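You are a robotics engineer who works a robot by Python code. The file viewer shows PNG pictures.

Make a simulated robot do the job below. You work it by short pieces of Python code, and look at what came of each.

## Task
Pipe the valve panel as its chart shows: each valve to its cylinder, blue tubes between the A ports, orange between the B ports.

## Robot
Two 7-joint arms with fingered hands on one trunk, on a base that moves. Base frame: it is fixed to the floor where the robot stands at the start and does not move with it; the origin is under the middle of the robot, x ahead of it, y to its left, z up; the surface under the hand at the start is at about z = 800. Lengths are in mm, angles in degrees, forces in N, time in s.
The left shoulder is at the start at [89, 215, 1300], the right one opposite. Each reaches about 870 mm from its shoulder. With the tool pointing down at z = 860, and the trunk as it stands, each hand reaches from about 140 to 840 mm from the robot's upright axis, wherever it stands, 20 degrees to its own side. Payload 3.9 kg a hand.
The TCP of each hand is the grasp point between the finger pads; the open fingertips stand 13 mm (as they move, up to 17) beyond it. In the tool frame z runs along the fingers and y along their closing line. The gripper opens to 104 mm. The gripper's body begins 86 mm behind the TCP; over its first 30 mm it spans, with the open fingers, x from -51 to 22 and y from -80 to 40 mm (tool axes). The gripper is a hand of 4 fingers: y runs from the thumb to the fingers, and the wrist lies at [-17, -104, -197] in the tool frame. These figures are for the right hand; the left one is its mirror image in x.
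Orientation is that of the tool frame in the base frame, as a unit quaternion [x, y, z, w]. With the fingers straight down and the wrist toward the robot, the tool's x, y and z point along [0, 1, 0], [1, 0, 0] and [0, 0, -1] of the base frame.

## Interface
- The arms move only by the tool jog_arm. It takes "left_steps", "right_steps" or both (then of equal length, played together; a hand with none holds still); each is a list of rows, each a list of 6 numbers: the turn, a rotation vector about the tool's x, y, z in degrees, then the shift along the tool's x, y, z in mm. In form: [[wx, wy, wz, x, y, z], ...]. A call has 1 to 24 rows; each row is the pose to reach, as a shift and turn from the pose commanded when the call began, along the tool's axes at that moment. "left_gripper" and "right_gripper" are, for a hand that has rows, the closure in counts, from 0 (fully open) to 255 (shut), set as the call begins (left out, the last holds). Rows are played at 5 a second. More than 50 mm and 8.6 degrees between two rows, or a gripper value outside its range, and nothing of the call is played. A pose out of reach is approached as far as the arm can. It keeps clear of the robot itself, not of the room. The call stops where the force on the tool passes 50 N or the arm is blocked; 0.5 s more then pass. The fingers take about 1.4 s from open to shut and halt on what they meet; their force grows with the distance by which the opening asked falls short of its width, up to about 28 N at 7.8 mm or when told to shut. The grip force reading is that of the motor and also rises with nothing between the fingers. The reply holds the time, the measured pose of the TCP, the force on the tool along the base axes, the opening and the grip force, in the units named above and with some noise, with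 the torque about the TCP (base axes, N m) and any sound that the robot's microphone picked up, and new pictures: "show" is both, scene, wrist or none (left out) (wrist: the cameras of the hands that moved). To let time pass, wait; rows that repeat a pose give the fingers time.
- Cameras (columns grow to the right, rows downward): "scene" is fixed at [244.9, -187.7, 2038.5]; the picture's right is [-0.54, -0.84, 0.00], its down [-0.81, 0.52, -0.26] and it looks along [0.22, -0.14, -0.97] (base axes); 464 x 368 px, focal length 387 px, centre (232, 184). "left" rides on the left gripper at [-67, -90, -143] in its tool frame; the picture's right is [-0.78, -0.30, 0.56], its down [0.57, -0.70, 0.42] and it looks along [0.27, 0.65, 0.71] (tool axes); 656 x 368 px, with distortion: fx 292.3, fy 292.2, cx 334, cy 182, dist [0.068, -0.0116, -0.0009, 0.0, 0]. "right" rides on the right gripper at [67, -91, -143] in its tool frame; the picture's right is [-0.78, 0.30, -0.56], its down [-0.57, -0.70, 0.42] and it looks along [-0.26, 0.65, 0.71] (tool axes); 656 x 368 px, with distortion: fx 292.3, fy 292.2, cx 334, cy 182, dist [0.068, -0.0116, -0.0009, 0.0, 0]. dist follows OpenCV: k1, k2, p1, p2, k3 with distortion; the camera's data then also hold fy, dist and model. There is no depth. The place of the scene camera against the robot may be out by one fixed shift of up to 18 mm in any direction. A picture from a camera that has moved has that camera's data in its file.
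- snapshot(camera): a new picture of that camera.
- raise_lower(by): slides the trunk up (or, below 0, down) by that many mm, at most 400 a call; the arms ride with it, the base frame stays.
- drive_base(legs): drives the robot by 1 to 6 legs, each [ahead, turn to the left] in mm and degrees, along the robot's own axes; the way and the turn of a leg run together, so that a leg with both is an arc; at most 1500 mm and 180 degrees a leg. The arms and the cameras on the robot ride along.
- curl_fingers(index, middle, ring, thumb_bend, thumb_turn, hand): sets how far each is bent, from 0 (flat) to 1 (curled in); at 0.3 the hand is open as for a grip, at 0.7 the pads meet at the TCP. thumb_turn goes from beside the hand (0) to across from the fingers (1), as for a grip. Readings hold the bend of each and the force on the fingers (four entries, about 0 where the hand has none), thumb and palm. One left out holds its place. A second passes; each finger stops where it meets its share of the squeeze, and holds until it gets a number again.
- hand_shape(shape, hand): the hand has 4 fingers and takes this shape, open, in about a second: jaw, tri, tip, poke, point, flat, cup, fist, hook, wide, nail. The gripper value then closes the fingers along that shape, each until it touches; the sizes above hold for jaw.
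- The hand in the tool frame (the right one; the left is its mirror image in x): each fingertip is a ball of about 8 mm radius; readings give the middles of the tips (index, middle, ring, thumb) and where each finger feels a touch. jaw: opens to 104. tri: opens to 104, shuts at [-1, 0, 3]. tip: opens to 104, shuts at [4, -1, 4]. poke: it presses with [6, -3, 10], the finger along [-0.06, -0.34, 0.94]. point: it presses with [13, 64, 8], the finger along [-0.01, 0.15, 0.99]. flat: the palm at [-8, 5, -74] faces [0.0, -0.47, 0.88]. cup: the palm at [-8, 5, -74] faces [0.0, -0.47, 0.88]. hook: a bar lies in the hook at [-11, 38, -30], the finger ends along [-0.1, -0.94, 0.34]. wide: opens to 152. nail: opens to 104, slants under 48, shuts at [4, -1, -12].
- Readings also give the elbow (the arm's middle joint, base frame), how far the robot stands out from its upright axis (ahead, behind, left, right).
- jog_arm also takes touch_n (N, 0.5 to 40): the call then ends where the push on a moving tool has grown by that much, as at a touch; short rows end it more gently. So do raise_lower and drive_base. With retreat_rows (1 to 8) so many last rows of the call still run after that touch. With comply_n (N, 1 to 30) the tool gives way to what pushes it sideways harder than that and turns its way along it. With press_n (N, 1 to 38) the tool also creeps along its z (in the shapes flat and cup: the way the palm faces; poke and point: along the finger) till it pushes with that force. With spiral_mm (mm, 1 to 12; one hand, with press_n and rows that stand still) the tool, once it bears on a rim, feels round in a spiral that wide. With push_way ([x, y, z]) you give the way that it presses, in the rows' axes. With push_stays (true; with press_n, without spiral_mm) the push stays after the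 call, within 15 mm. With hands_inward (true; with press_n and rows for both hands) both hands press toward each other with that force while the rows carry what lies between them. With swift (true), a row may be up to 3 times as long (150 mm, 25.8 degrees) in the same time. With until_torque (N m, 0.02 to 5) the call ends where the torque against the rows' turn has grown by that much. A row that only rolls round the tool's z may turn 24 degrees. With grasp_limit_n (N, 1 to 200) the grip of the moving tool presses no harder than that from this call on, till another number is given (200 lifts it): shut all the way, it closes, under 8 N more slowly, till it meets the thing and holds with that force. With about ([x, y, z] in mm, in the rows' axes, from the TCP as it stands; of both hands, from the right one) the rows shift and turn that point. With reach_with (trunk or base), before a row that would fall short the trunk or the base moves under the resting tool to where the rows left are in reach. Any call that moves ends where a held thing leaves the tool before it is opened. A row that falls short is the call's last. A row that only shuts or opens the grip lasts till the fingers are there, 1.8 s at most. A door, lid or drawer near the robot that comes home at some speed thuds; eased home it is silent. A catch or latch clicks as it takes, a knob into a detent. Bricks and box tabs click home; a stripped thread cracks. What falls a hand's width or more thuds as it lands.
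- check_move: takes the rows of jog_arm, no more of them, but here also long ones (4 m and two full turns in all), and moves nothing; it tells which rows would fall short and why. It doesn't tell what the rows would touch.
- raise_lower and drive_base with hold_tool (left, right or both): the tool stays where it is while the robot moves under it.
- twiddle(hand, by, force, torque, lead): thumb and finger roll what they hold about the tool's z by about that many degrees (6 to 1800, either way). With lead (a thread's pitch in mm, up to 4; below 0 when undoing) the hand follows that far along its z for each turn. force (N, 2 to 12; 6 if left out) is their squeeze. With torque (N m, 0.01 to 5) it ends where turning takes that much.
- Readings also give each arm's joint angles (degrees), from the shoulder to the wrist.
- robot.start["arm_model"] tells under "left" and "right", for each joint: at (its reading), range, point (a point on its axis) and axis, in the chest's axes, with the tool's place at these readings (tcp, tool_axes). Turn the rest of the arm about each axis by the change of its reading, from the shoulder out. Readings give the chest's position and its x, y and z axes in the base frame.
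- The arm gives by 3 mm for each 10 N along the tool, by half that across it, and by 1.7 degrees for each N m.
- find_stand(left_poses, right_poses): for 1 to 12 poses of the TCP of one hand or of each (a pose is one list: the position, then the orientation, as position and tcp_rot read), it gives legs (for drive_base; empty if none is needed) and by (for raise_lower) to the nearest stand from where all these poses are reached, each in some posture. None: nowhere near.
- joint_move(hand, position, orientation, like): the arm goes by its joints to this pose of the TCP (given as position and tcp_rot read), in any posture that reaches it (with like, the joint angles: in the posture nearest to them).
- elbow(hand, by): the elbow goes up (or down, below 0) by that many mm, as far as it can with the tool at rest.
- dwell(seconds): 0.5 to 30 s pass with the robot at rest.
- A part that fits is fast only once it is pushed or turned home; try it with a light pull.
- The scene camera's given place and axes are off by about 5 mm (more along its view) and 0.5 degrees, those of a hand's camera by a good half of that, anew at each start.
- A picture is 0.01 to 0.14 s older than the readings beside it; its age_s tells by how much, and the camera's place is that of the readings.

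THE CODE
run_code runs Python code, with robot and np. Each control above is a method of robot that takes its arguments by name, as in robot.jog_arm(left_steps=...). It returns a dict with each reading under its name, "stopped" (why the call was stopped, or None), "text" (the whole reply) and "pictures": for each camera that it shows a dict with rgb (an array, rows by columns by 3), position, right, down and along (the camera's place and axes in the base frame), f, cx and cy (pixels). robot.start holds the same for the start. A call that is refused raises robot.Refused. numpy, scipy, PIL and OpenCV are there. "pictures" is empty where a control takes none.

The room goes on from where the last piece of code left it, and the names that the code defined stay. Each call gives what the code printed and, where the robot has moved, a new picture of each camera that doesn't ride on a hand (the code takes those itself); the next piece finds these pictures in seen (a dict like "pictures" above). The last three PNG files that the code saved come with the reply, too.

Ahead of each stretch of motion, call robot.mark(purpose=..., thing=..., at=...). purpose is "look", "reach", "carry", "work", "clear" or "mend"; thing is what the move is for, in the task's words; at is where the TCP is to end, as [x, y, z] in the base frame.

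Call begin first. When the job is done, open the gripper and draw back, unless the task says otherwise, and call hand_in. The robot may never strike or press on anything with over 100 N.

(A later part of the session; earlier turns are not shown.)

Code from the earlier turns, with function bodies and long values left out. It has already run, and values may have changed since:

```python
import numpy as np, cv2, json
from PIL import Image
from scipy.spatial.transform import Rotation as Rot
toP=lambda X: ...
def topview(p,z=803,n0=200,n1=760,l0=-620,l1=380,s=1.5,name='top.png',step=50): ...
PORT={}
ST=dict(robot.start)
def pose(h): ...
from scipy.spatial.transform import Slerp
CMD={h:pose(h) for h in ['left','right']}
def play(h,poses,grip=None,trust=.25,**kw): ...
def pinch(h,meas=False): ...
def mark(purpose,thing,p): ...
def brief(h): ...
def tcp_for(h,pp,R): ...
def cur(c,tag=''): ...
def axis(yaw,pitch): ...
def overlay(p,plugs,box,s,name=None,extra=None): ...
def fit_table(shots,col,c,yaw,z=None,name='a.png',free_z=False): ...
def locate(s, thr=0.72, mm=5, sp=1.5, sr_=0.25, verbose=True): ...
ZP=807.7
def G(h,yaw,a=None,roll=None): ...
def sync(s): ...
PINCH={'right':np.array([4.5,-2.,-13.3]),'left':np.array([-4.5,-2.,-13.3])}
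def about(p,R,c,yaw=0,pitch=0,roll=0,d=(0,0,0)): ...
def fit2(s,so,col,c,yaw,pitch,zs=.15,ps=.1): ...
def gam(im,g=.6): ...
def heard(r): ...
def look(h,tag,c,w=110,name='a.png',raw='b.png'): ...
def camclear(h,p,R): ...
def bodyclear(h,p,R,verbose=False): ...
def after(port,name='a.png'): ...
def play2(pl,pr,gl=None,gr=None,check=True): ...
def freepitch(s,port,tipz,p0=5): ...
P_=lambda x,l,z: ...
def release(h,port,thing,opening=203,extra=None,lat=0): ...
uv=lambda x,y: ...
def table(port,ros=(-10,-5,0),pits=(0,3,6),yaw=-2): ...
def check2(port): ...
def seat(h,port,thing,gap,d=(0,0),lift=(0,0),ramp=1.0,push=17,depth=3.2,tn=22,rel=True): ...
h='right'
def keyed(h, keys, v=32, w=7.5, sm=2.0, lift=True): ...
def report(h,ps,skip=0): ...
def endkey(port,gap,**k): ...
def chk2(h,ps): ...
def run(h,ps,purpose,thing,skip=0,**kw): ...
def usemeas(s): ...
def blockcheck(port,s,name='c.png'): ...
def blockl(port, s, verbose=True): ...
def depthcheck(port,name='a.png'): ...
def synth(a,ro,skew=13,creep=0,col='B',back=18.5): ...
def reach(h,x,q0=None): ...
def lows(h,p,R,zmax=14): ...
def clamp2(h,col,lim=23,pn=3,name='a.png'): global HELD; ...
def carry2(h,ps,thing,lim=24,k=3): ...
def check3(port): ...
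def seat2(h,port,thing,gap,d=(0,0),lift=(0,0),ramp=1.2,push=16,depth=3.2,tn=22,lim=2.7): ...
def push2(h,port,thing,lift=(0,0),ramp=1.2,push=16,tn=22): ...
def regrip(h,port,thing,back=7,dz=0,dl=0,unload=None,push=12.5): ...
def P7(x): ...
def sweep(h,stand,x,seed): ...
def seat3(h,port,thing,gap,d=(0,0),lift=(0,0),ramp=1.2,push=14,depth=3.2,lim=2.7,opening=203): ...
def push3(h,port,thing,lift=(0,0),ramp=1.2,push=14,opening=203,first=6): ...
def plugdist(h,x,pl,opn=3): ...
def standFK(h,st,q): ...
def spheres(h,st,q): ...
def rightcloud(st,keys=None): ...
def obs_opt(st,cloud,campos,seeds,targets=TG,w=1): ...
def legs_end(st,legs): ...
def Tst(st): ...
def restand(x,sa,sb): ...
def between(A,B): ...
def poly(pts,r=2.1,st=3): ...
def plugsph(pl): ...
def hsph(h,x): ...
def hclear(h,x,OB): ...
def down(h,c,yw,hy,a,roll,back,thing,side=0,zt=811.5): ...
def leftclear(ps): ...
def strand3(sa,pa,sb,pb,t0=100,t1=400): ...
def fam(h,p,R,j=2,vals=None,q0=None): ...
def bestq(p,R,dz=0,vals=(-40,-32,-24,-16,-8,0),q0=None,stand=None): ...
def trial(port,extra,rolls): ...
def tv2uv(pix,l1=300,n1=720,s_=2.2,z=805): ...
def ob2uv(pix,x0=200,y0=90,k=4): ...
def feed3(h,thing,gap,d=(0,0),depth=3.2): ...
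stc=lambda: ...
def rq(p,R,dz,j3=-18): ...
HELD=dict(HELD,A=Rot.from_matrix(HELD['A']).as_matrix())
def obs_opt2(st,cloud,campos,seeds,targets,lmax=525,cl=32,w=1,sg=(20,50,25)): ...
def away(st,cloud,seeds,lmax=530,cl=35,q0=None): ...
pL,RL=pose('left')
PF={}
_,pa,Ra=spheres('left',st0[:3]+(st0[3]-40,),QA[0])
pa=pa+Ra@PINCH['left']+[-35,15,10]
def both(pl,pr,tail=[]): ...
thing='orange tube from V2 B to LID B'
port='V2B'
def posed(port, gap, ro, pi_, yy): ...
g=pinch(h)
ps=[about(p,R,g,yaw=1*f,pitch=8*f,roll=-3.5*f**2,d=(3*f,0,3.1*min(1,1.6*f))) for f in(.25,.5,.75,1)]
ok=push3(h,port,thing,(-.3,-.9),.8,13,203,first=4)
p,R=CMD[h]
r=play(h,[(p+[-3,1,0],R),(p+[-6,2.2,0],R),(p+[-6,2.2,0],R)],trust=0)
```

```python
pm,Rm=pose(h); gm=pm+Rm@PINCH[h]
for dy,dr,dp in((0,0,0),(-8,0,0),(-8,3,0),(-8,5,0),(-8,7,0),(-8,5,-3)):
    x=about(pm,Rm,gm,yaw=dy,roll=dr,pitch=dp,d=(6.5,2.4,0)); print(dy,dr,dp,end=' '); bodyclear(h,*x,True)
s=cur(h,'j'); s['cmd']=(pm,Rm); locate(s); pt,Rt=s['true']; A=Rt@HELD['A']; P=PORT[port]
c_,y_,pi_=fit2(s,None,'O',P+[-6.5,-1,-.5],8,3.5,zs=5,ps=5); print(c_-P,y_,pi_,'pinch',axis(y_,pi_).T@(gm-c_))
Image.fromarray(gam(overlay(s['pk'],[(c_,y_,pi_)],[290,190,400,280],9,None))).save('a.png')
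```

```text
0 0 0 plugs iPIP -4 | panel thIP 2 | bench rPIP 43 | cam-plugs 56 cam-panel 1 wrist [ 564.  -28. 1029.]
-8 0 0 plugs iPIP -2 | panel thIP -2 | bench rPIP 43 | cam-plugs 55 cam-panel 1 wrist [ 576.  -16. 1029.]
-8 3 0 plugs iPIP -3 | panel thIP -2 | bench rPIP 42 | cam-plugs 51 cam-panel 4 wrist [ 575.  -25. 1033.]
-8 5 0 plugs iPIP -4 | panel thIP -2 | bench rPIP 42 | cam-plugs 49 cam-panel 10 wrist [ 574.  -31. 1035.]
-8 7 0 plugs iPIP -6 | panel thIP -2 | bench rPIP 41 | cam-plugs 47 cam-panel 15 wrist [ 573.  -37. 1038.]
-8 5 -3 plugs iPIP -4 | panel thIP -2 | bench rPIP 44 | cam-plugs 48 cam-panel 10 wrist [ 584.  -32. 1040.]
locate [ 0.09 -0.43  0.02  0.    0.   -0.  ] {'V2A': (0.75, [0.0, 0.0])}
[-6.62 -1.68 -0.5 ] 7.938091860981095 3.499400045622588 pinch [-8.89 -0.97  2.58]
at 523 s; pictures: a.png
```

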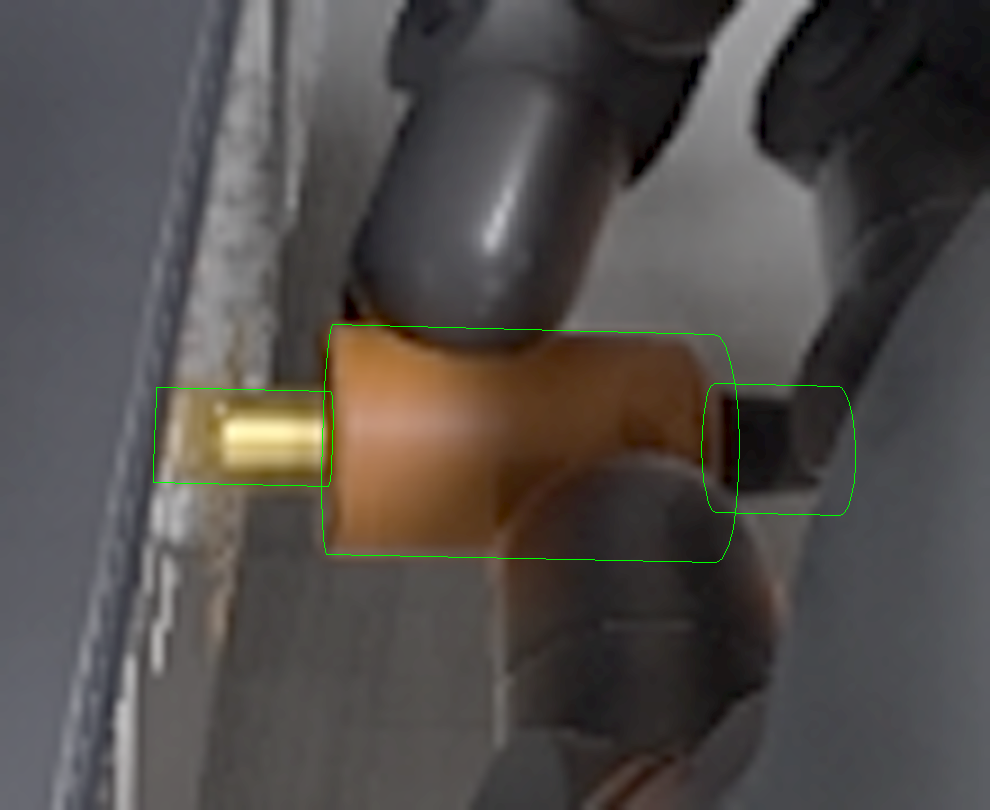

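```python
p,R=CMD[h]; g=pinch(h)
ps=[about(p,R,g,yaw=-8*f,roll=1.5*f,d=(-2.5*min(1,2*f),-.6*f,.2*f)) for f in(.33,.66,1,1)]
r=play(h,ps,trust=0); brief(h); print(heard(r))
def inbore(port,col,d0=-6,y0=3,p0=2):
    pm,Rm=pose(h); s=cur(h,'j'); s['cmd']=(pm,Rm); locate(s,verbose=False); P=PORT[port]
    c_,y_,pi_=fit2(s,None,col,P+[d0,0,0],y0,p0,zs=5,ps=5); print('front-port',(c_-P).round(1),'yaw %.1f'%y_,'pinch',(axis(y_,pi_).T@(pm+Rm@PINCH[h]-c_)).round(1))
    Image.fromarray(gam(overlay(s['pk'],[(c_,y_,pi_)],[290,190,400,280],9,None))).save('c.png'); return after(port)
s,so=inbore(port,'O')
```

```text
right t 524.3 pinch [ 651.3 -113.7  861.1] cmd [ 653.4 -110.7  861.1] F [-7.5 -4.5 -1.2] w 0.2 gf 28.0 ff [29.9, 0.1, 0.1, 0.0, 27.7, 0.1] q [ -1  14   4  82 -20 -84 151] el [ 238. -114. 1068.] chest z 1349.1
   tips [8.3, 7.8, -10.0] [-8.4, -9.6, -15.1] stopped: None {'stops so far': 1} {'right_touch': [[4.5, 4.8, -5.3], None, None, [-4.9, -3.9, -8.7]]}
None
front-port [-6.8 -0.9 -0. ] yaw 3.3 pinch [-8.9 -1.3  3.6]
at 524 s; pictures: scene, c.png, a.png
```

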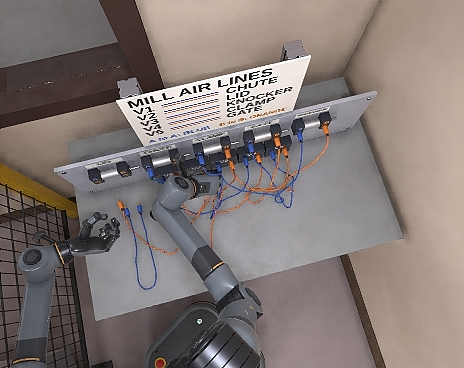

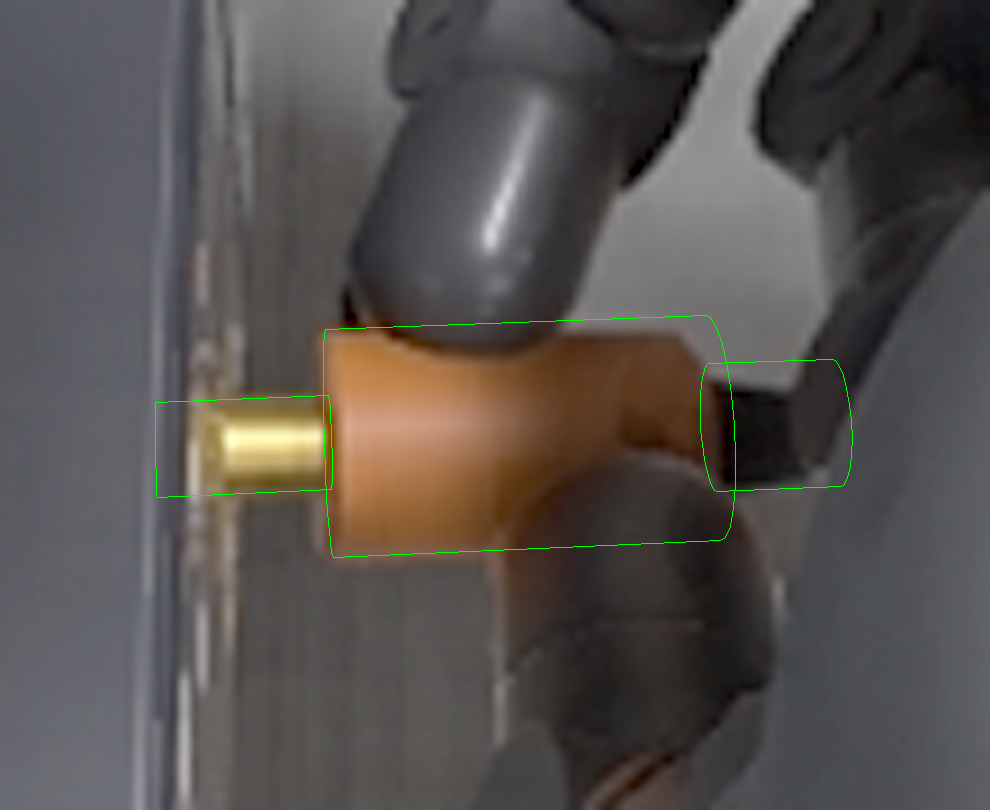

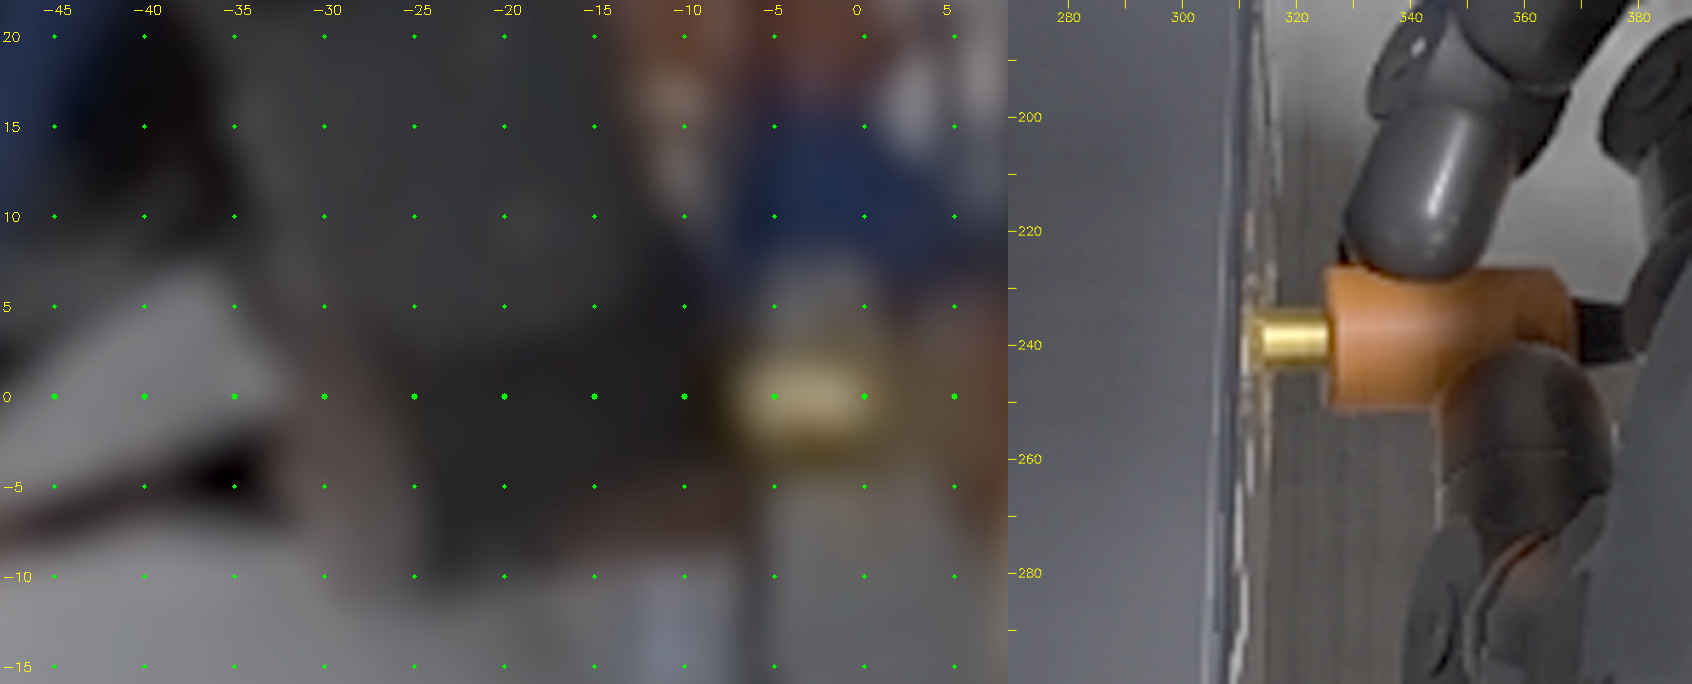

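```python
p,R=CMD[h]; g=pinch(h); cm=g+[17,1.5,-1.2]
ps=[about(p,R,cm,yaw=-2.5*f,pitch=-6*f,roll=2*f,d=(1.5*f,-1*f,.2*f)) for f in(.33,.66,1,1)]
for x in (ps[-1],(ps[-1][0]+[2,0,0],ps[-1][1])): bodyclear(h,*x,True)
if camclear(h,*ps[-1])>0:
    r=play(h,ps,trust=0); brief(h); print(heard(r)); s,so=inbore(port,'O',-5,0,1)
```

```text
plugs iPIP 3 | panel thIP -1 | bench rPIP 51 | cam-plugs 54 cam-panel 1 wrist [ 594.  -23. 1045.]
plugs iPIP 2 | panel thIP -3 | bench rPIP 51 | cam-plugs 55 cam-panel -1 wrist [ 596.  -23. 1045.]
right t 525.3 pinch [ 653.2 -113.7  863.2] cmd [ 655.1 -111.   863. ] F [-6.9 -2.1 -1.3] w 0.2 gf 27.6 ff [28.9, 0.0, 0.0, 0.1, 27.3, 0.1] q [  3  14   7  80 -16 -90 147] el [ 256. -100. 1074.] chest z 1349.1
   tips [8.3, 7.8, -10.0] [-8.4, -9.6, -15.1] stopped: None {'stops so far': 1} {'right_touch': [[3.9, 3.7, -6.2], None, None, [-4.4, -4.5, -8.0]]}
None
front-port [-5.4 -1.8 -0. ] yaw 0.7 pinch [-8.3 -0.8  5.5]
at 525 s; pictures: scene, c.png, a.png
```

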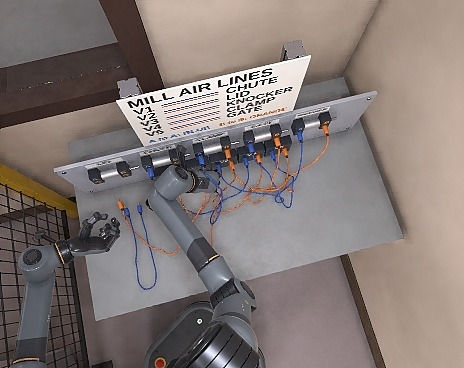

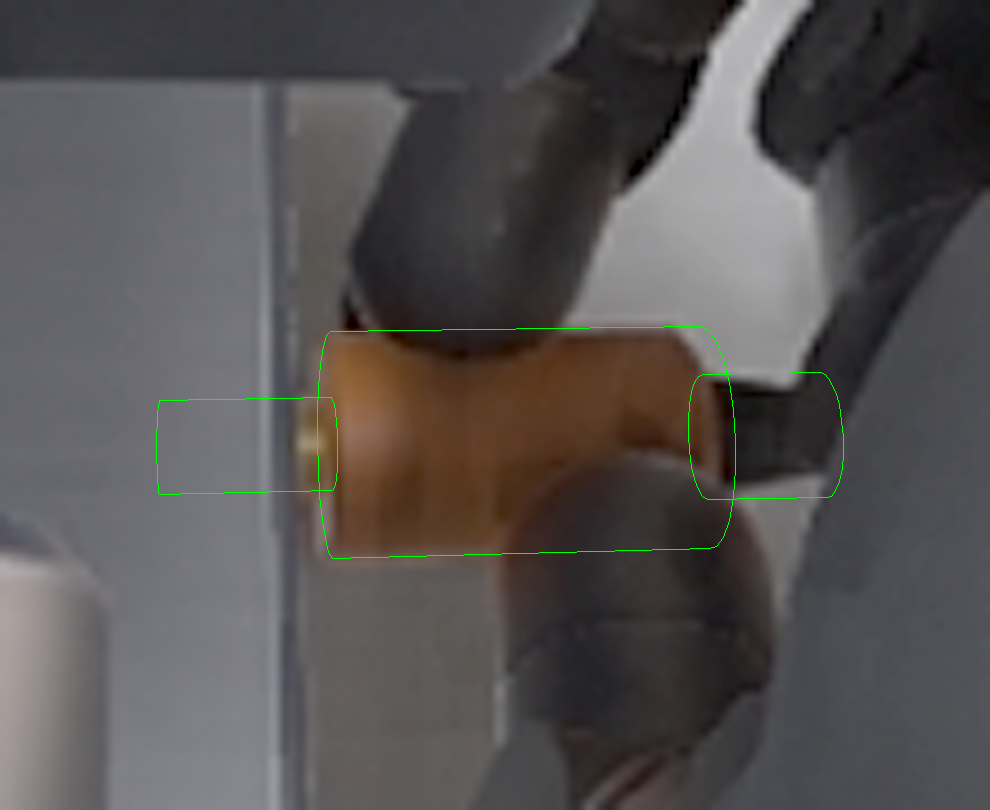

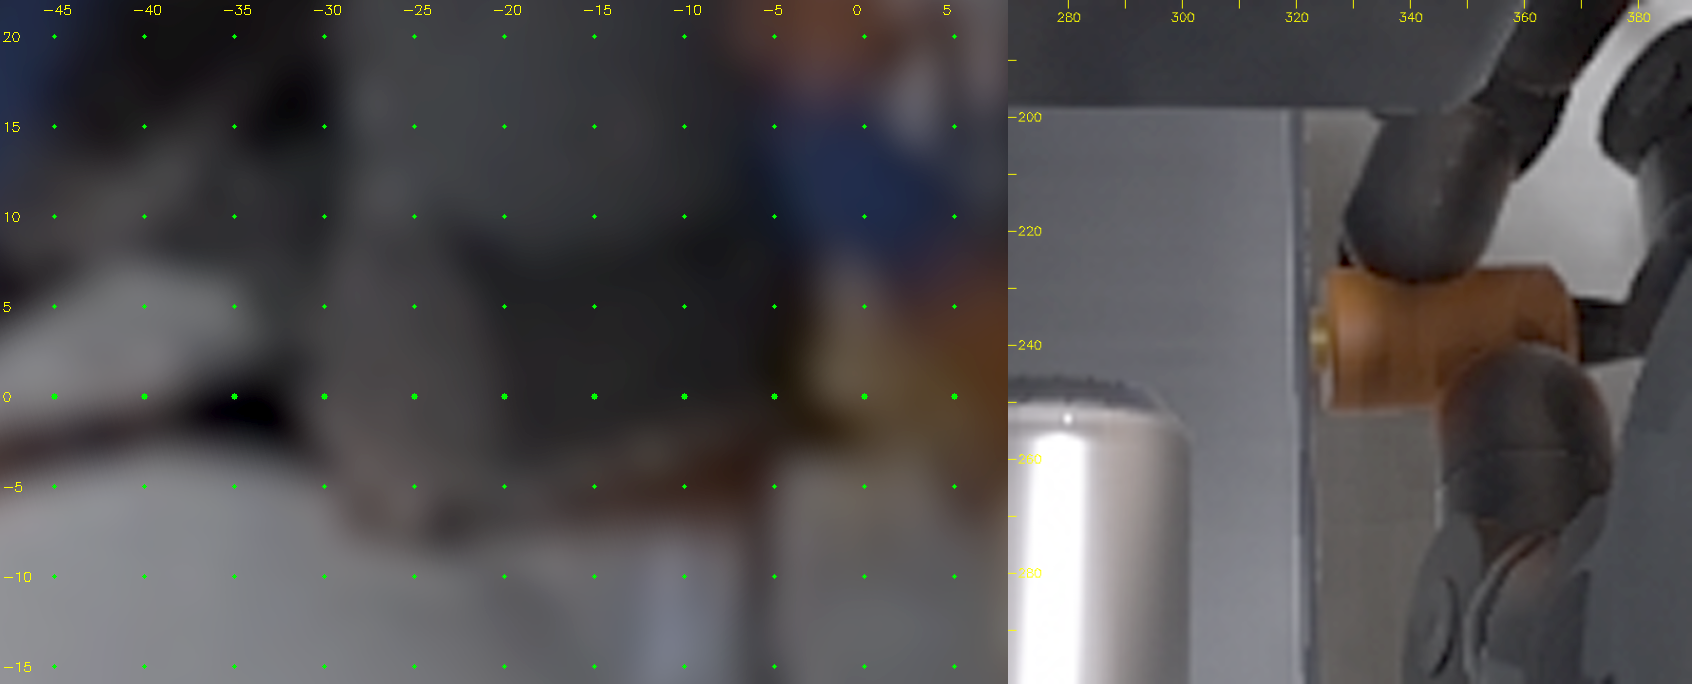

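```python
p,R=CMD[h]; g=pinch(h); mark('work',thing,p+[5,0,0])
ps=[about(p,R,g,pitch=1*f,d=(4.5*f,0,0)) for f in(.33,.66,1,1)]
r=play(h,ps,trust=0); brief(h); print(heard(r)); s,so=inbore(port,'O',-3,0,1); bodyclear(h,*pose(h),True)
```

```text
right t 526.5 pinch [ 656.7 -113.9  861.2] cmd [ 659.6 -111.   863. ] F [-10.9  -2.5  -1.8] w 0.2 gf 28.2 ff [28.2, 0.0, 0.0, 0.0, 26.2, 0.0] q [  4  14   7  79 -16 -89 148] el [ 258. -102. 1074.] chest z 1349.1
   tips [8.3, 7.8, -10.0] [-8.4, -9.6, -15.1] stopped: None {'stops so far': 1} {'right_touch': [[3.7, 3.5, -5.2], None, None, [-4.2, -3.9, -7.5]]}
None
front-port [-4.1 -1.6 -0. ] yaw 1.1 pinch [-6.1 -1.2  3.6]
plugs iPIP 0 | panel thIP -3 | bench rPIP 49 | cam-plugs 51 cam-panel 1 wrist [ 594.  -27. 1043.]
at 527 s; pictures: scene, c.png, a.png
```

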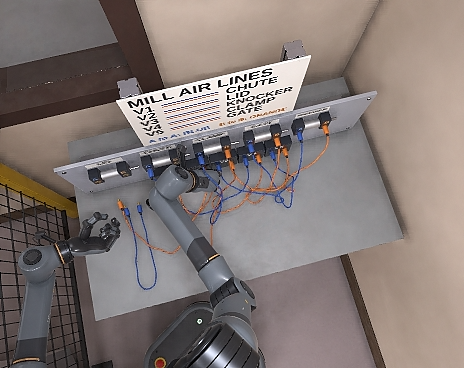

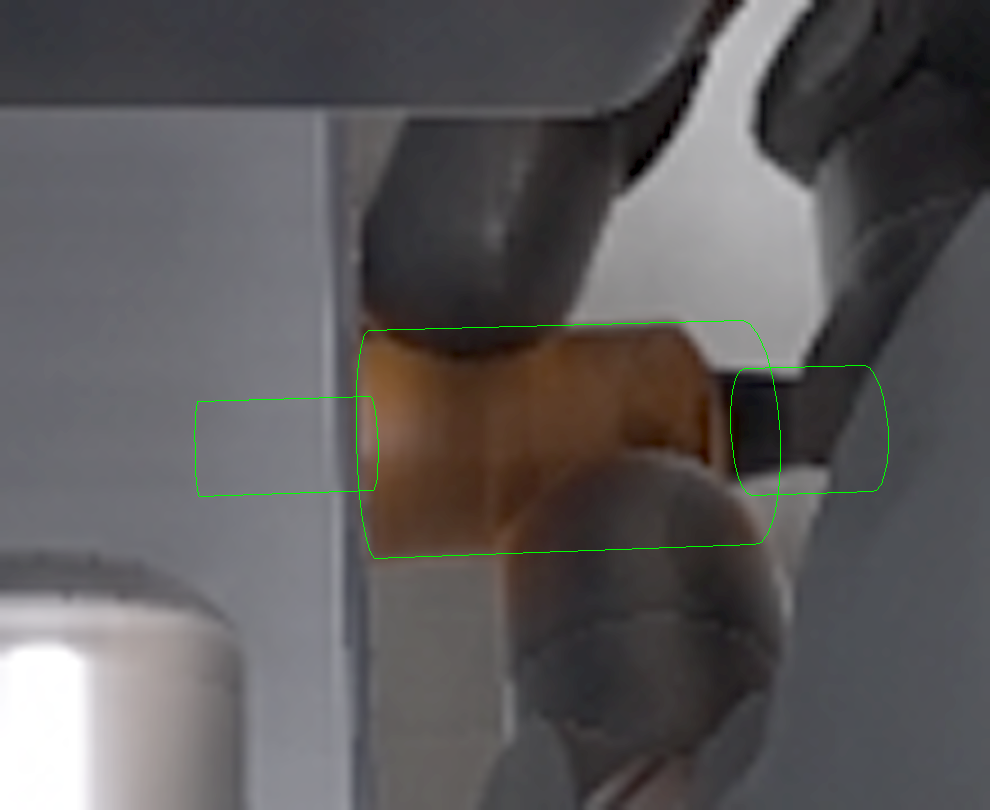

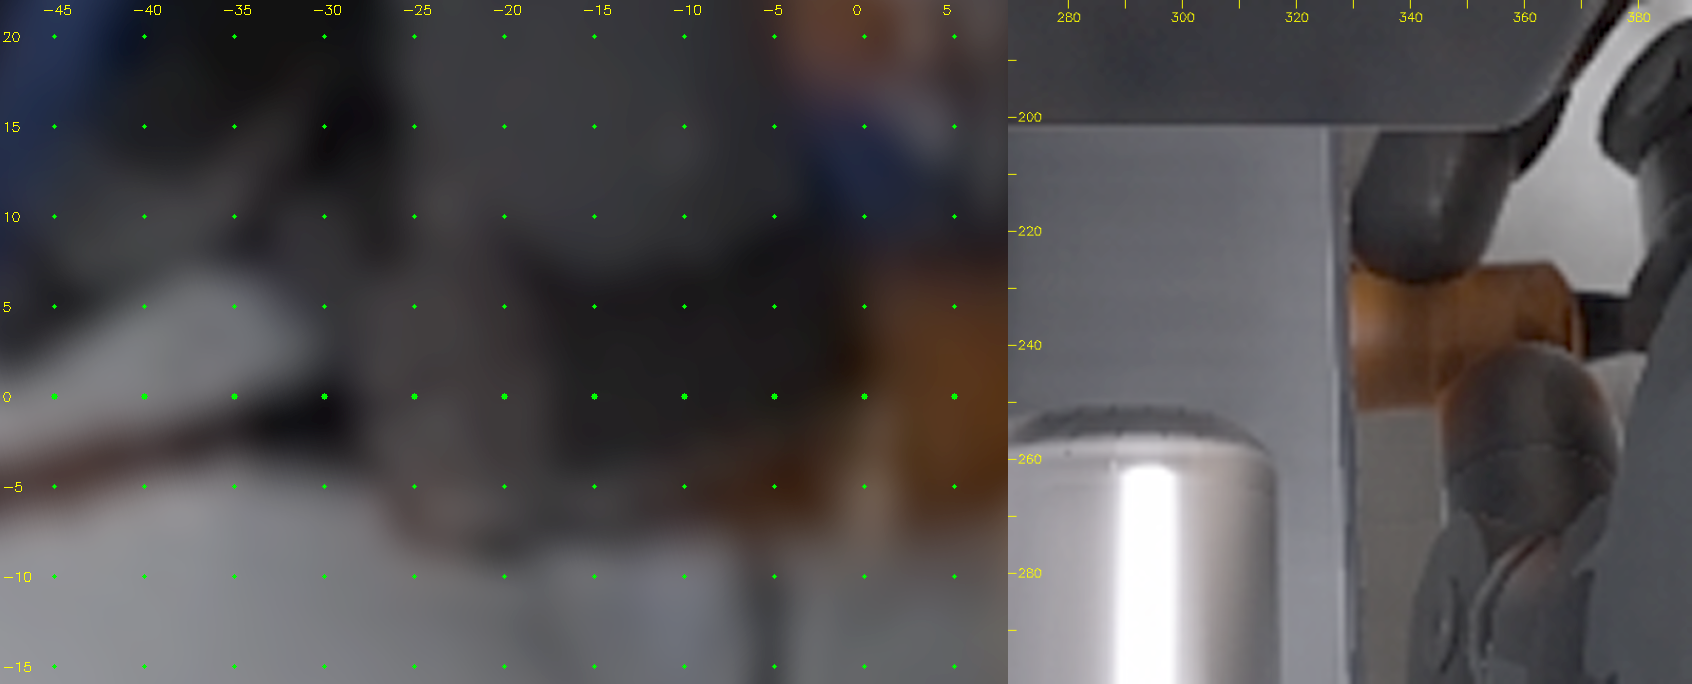

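```python
p,R=CMD[h]; g=pinch(h)
ps=[about(p,R,g,pitch=1.3*f,d=(5*f,.2*f,0)) for f in(.33,.66,1,1)]
r=play(h,ps,trust=0); CMD[h]=ps[-1] if not r['stopped'] else CMD[h]; brief(h); print(heard(r))
if heard(r)=='snap': print(release(h,port,thing,lat=-1))
s,so=after(port)
```

```text
right t 527.4 pinch [ 657.7 -113.8  861.4] cmd [ 664.6 -110.8  863. ] F [-16.  -2.  -2.] w 0.2 gf 28.2 ff [27.7, 0.1, 0.0, 0.0, 26.9, 0.0] q [  3  14   7  79 -16 -88 149] el [ 259.  -99. 1070.] chest z 1349.4
   tips [8.3, 7.8, -10.0] [-8.4, -9.6, -15.1] stopped: None {'heard': 'snap', 'stops so far': 1} {'right_touch': [[4.1, 3.6, -5.2], None, None, [-4.6, -3.9, -7.3]]}
snap
PULL [ 3.  -3.1 -1.6] pinch [ 657.1 -113.7  862.2]
True
at 530 s; pictures: scene, a.png
```

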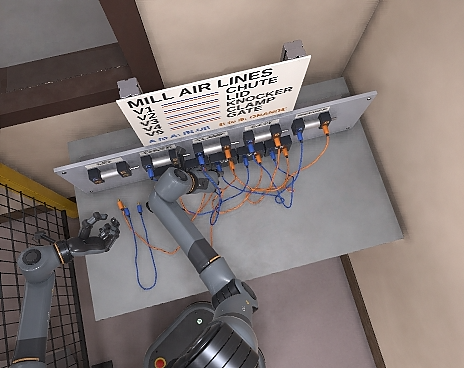

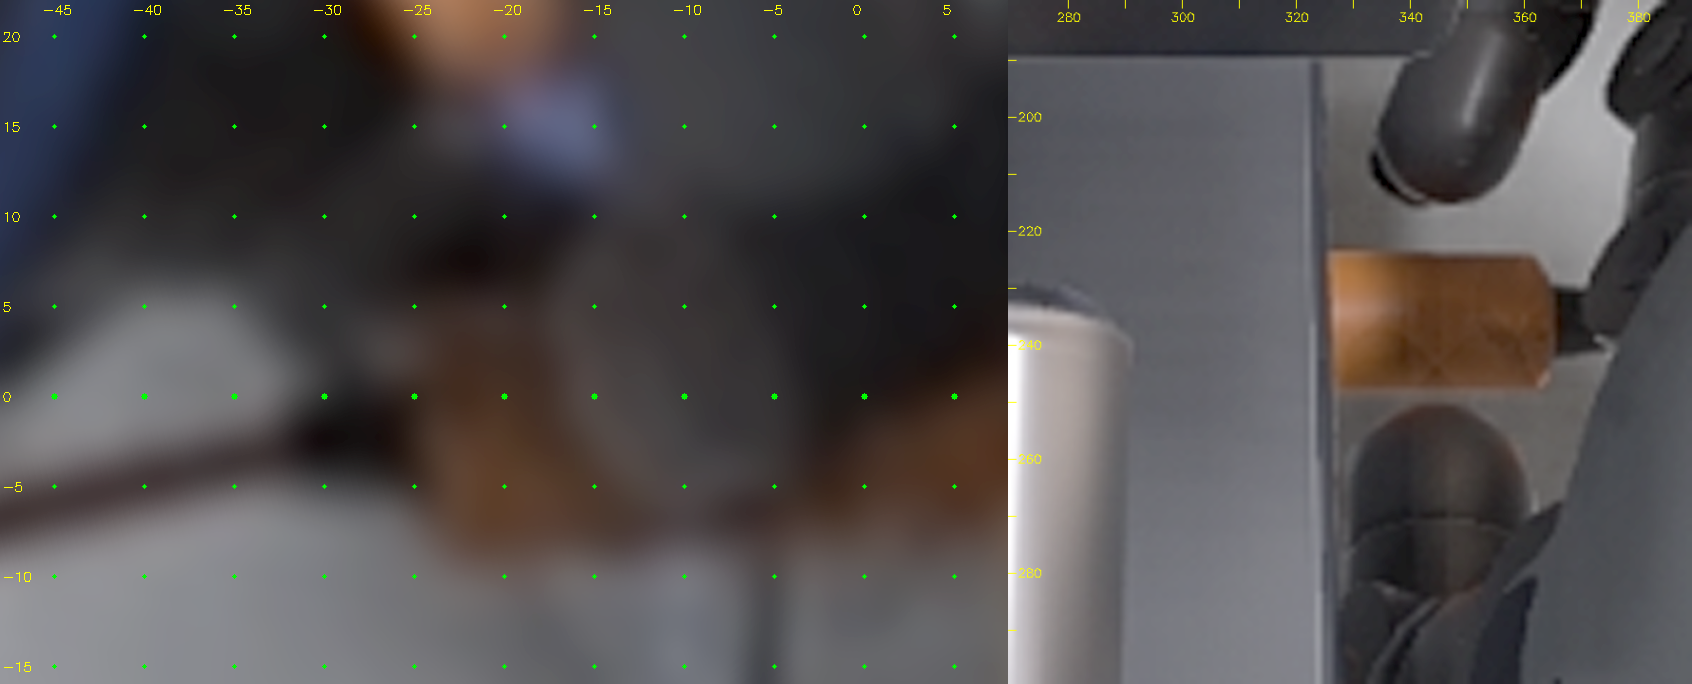

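```python
brief(h); so=cur('left','o'); locate(so,thr=.75); so['pc']=so['pk']
Image.fromarray(cv2.resize(gam(so['p']['rgb'])[::-1,::-1],None,fx=2,fy=2,interpolation=cv2.INTER_CUBIC)).save('b.png')
Image.fromarray(gam(topview(so['pk'],z=807,l0=80,l1=240,n0=480,n1=690,s=5,name=None,step=20),.7)).save('a.png')
sc=cur('scene','survey'); Image.fromarray(gam(topview(sc['p'],z=805,l0=-300,l1=300,n0=280,n1=720,s=2.2,name=None,step=50),.8)).save('c.png')
```

```text
right t 529.3 pinch [ 655.8 -113.6  863.6] cmd [ 655.  -111.8  863. ] F [-0.2 -1.   0.9] w 4.7 gf 0.1 ff [0.4, 0.0, 0.1, 0.0, 0.1, 0.1] q [  2  15   6  81 -16 -88 149] el [ 254. -106. 1073.] chest z 1350.1
   tips [8.0, 11.2, -10.0] [-8.0, -12.2, -14.2] stopped: None {'stops so far': 1} {'right_touch': [[3.4, 6.0, -7.9], None, None, None]}
locate [ 0.18 -0.04  2.5   0.07 -0.13  0.  ] {'LIDA': (0.97, [0.0, -0.1]), 'LIDB': (0.93, [-0.0, 0.0])}
at 530 s; pictures: b.png, a.png, c.png
```

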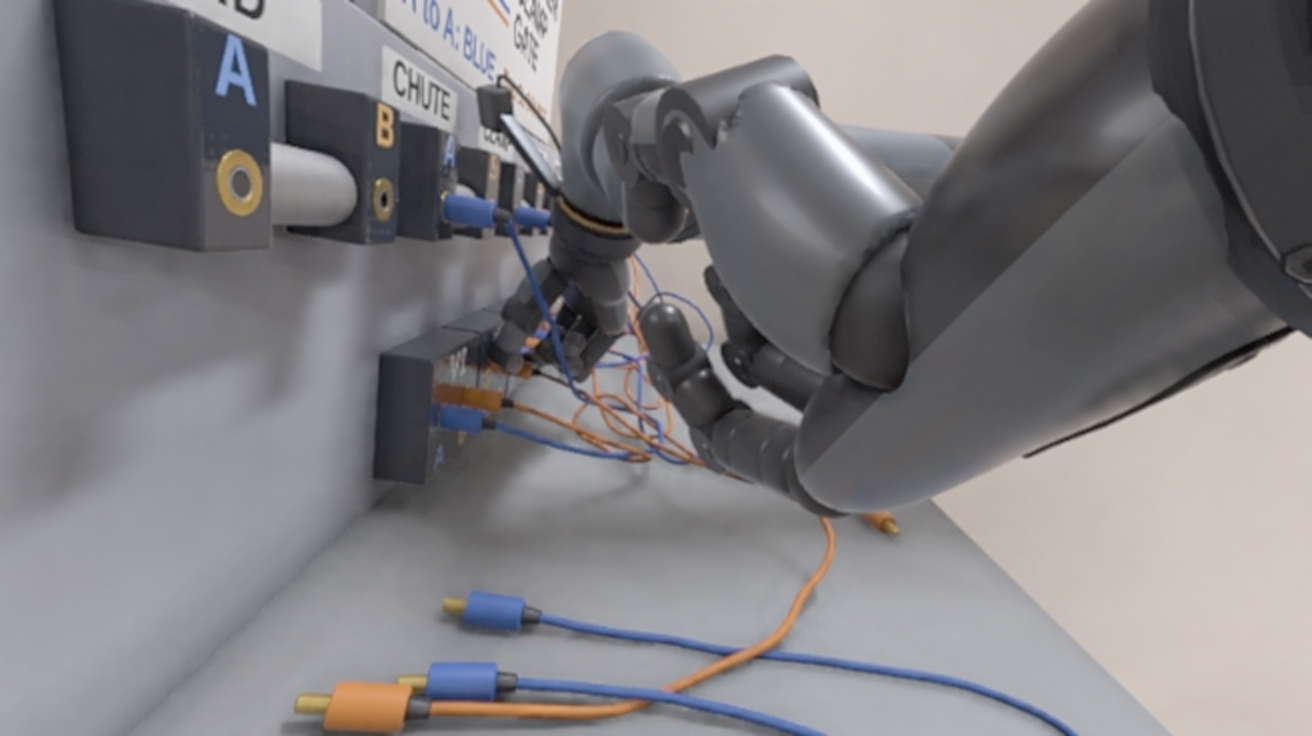

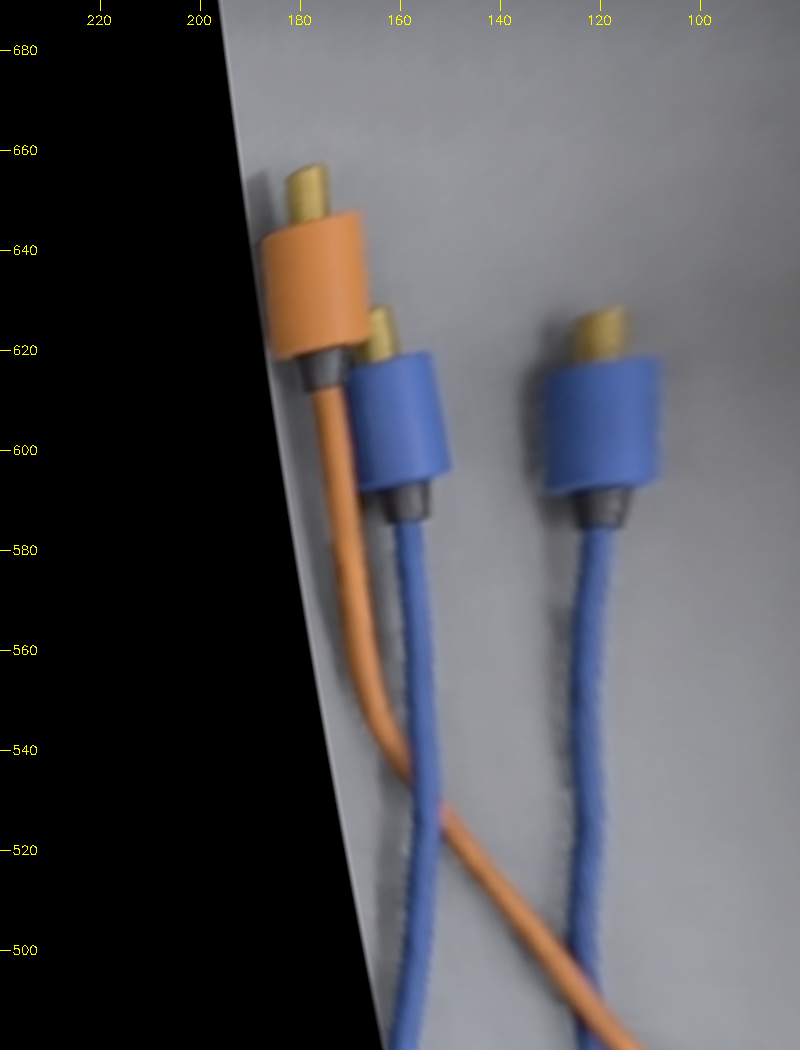

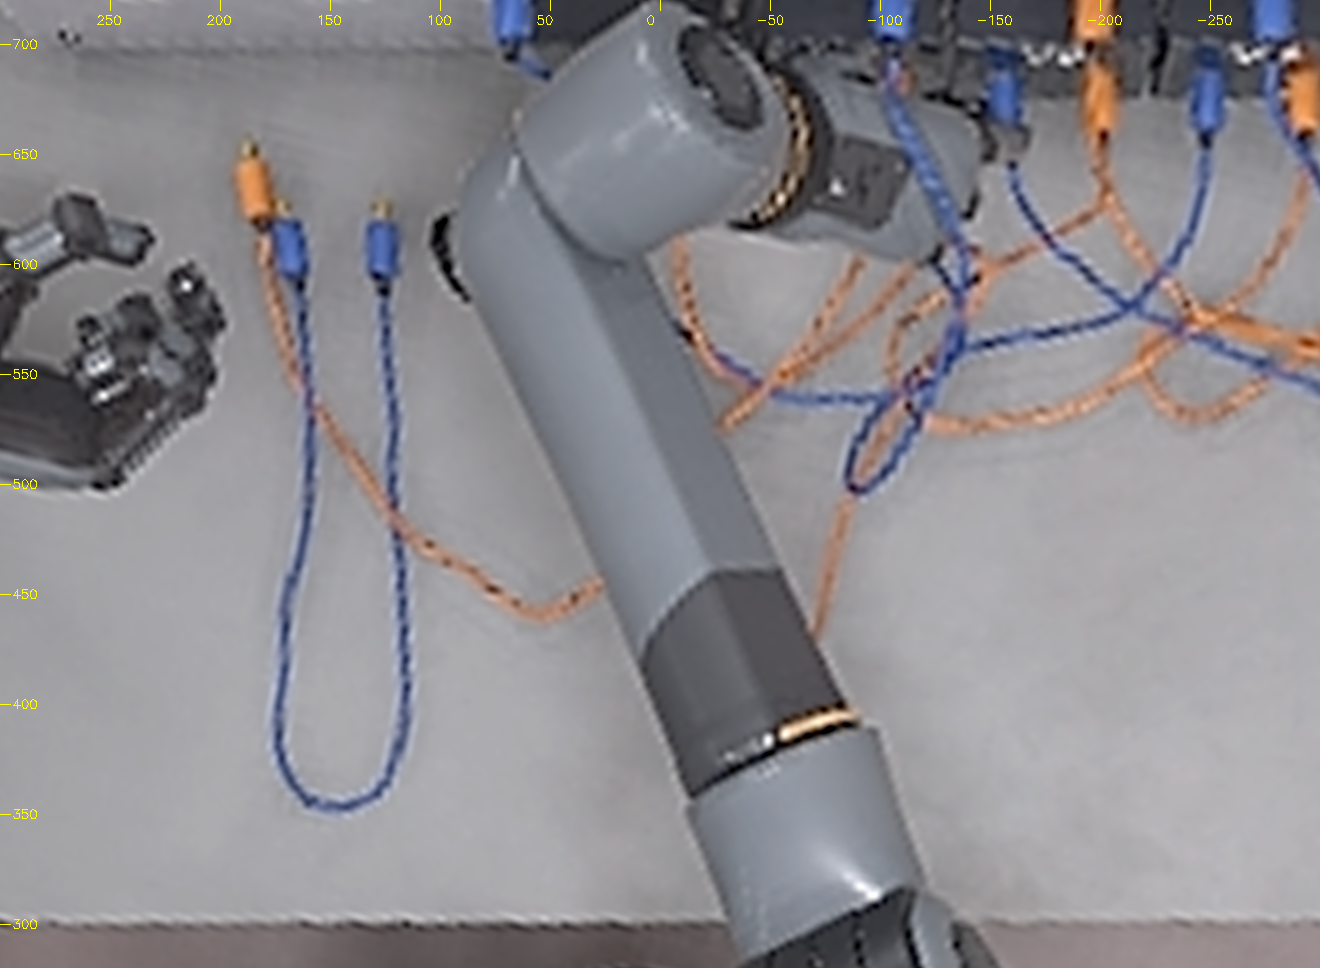

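```python
for k,c_,y_ in(('O1b',(645,177),5),('B1a',(617,163),8),('B1b',(617,120),-2)):
    try: PF[k]=fit_table([so],k[0],np.array(c_),y_,name=None); print(k,PF[k])
    except Exception as e: print(k,e)
thing='blue tube from V2 A to LID A'
c,yw=np.array([617,162.5,ZP]),8
g=pinch(h); R0=CMD[h][1]; hy=0; Rg=G(h,hy,28,2); gp=np.r_[c[:2],ZP]-17.5*axis(yw,0)[:,0]
keys=[(g+[-18,1.5,12],R0),((608,-105,893),G(h,-20,27,14)),((565,-65,920),G(h,-12,28,9)),((550,15,925),G(h,-4,28,5)),((570,110,885),G(h,0,28,2)),((gp[0],gp[1],838),Rg)]
pr=keyed(h,keys,v=28)
pl=keyed('left',[((578,215,1070),Slerp([0,1],Rot.from_matrix([RL,Ra]))(.5).as_matrix()),(pa+[0,0,-15],Ra)],v=32)
print(len(pr),len(pl)); print([round(camclear(h,*x)) for x in pr[:6]])
both(pl,pr,[(tcp_for(h,(gp[0],gp[1],z),Rg),Rg) for z in(825,808)])
```

```text
O1b (array([643.66, 178.7 , 807.7 ]), np.float64(4.940044515979868))
B1a (array([616.91, 163.61, 807.7 ]), np.float64(12.27948468901904))
B1b (array([615.96, 120.84, 807.7 ]), np.float64(-0.06154386871603815))
16 9
[11, 21, 46, 70, 104, 119]
between [112, 108, 106, 108, 114, 114, 109, 102, 92, 78, 63, 55, 60, 70, 74, 75, 87, 103] lmax 510 nmax 604
body [5, 20, 39, 53, 53, 53, 53, 53, 53, 53, 53, 53, 53, 53, 53, 53, 53, 53] cam 11.0 q [ 20.  -1. -22.  49. -32. -88. 165.   0.] [ 50.  13. -38.  61. -79.  65. -53.   0.]
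every row is in reach
left fingertips at the last pose, as now bent (base frame): [[634.0, 35.0, 1148.0], [612.0, 67.0, 1167.0], [593.0, 72.0, 1175.0], [635.0, 43.0, 1184.0]]
right fingertips at the last pose, as now bent (base frame): [[618.0, -54.0, 808.0], [591.0, -24.0, 832.0], [573.0, -14.0, 830.0], [620.0, -16.0, 805.0]]
at 530 s; pictures: scene
```

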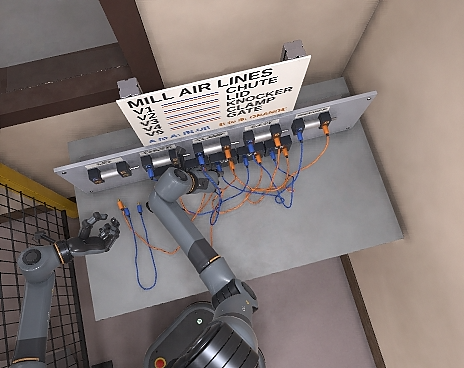

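```python
mark('reach',thing,pr[-1][0]); r=play2(pl,pr,gr=206,check=False); brief(h)
s=look(h,'hov',c,w=70,name='c.png'); sync(s)
```

```text
left off 1.3 right off 1.3 None
right t 533.4 pinch [600.4 159.6 839. ] cmd [599.8 160.  838.3] F [-0.6 -0.4  0.2] w 20.8 gf 0.0 ff [0.0, 0.0, 0.1, 0.0, 0.0, 0.0] q [ 18  -1 -21  58 -33 -92 160] el [ 266.   15. 1081.] chest z 1349.3
   tips [9.0, 16.5, -12.4] [0.7, -19.3, -12.3] stopped: None {'stops so far': 1} {}
locate [0. 0. 0. 0. 0. 0.] {}
at 533 s; pictures: scene, b.png, c.png
```

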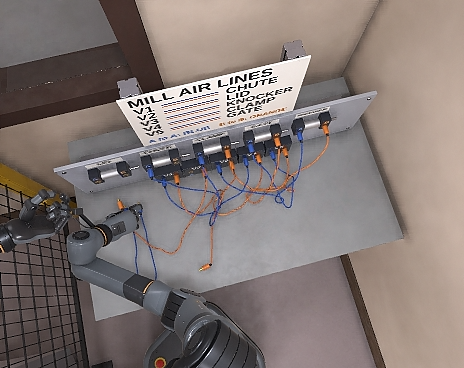

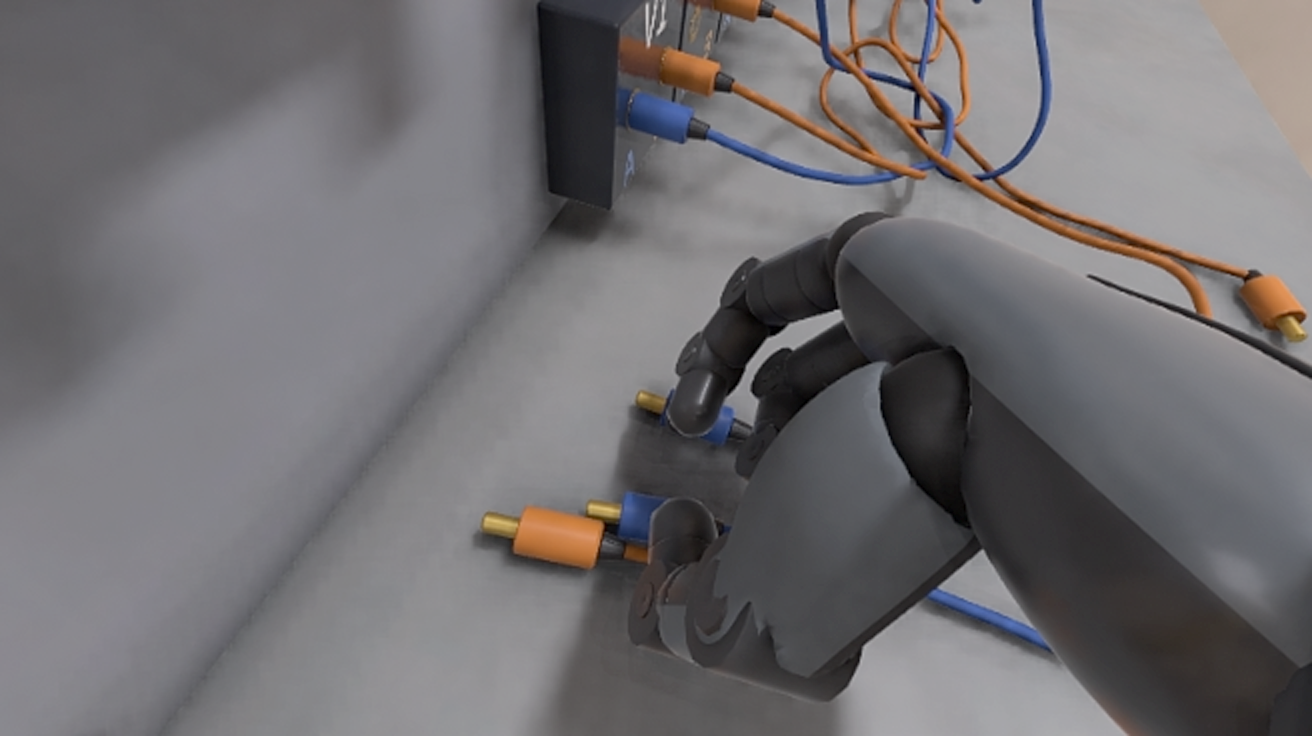

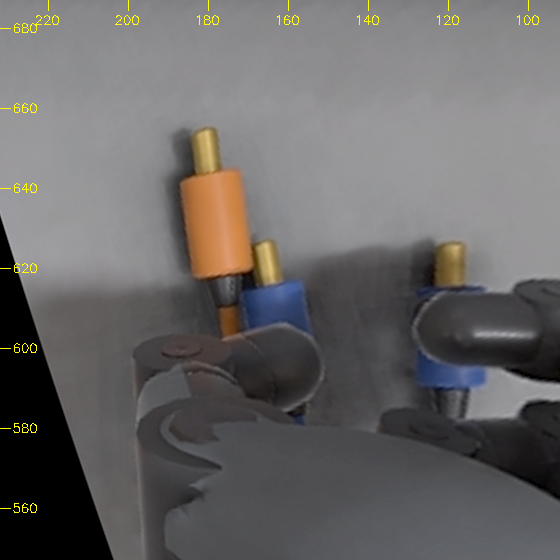

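```python
c,yw=fit_table([s],'B',np.array([616,165]),9.5); print(c,yw); yw=float(np.clip(yw,8,11))
if down(h,c,yw,0,28,2,18,thing,side=-1.4):
    s=cur(h,'dn'); locate(s); s['pc']=s['pk']; c1,y1=fit_table([s],'B',c,yw); pt,Rt=s['true']; print(c1,y1,'pinch in plug axes',axis(y1,0).T@(pt+Rt@PINCH[h]-c1))
    Image.fromarray(cv2.resize(gam(s['p']['rgb'][130:330,220:440],.6),None,fx=5,fy=5,interpolation=cv2.INTER_CUBIC)).save('c.png')
```

```text
[616.06 165.16 807.7 ] 13.207116928203508
STOP/short: stopped in row 2 (right hand): the force on the tool changed by as much as was asked; the commanded pose now lies on the row's line, as far along as the tool got [ 1.9 -0.2  8.4]
right t 535.3 pinch [600.5 160.1 817.4] cmd [600.5 160.1 817.4] F [0.1 0.6 1.3] w 20.9 gf 0.1 ff [0.7, 0.0, 0.0, 0.0, 0.0, 0.0] q [ 19  -1 -21  52 -33 -89 163] el [ 270.   24. 1087.] chest z 1349.3
   tips [9.0, 16.5, -12.4] [0.7, -19.3, -12.3] stopped: stopped in row 2 (right hand): the force on the tool changed by as much as was asked; the commanded pose now lies on the row's line, as far along as the tool got {'stops so far': 1, 'stopped in row 2 (right hand)': "the force on the tool changed by as much as was asked; the commanded pose now lies on the row's line, as far along as the tool got"} {'right_touch': [[7.0, 36.0, -9.0], None, None, None]}
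locate [0. 0. 0. 0. 0. 0.] {}
[617.79 164.4  807.7 ] 15.290698997833912 pinch in plug axes [-17.8    0.45   9.72]
at 536 s; pictures: scene, a.png, c.png
```

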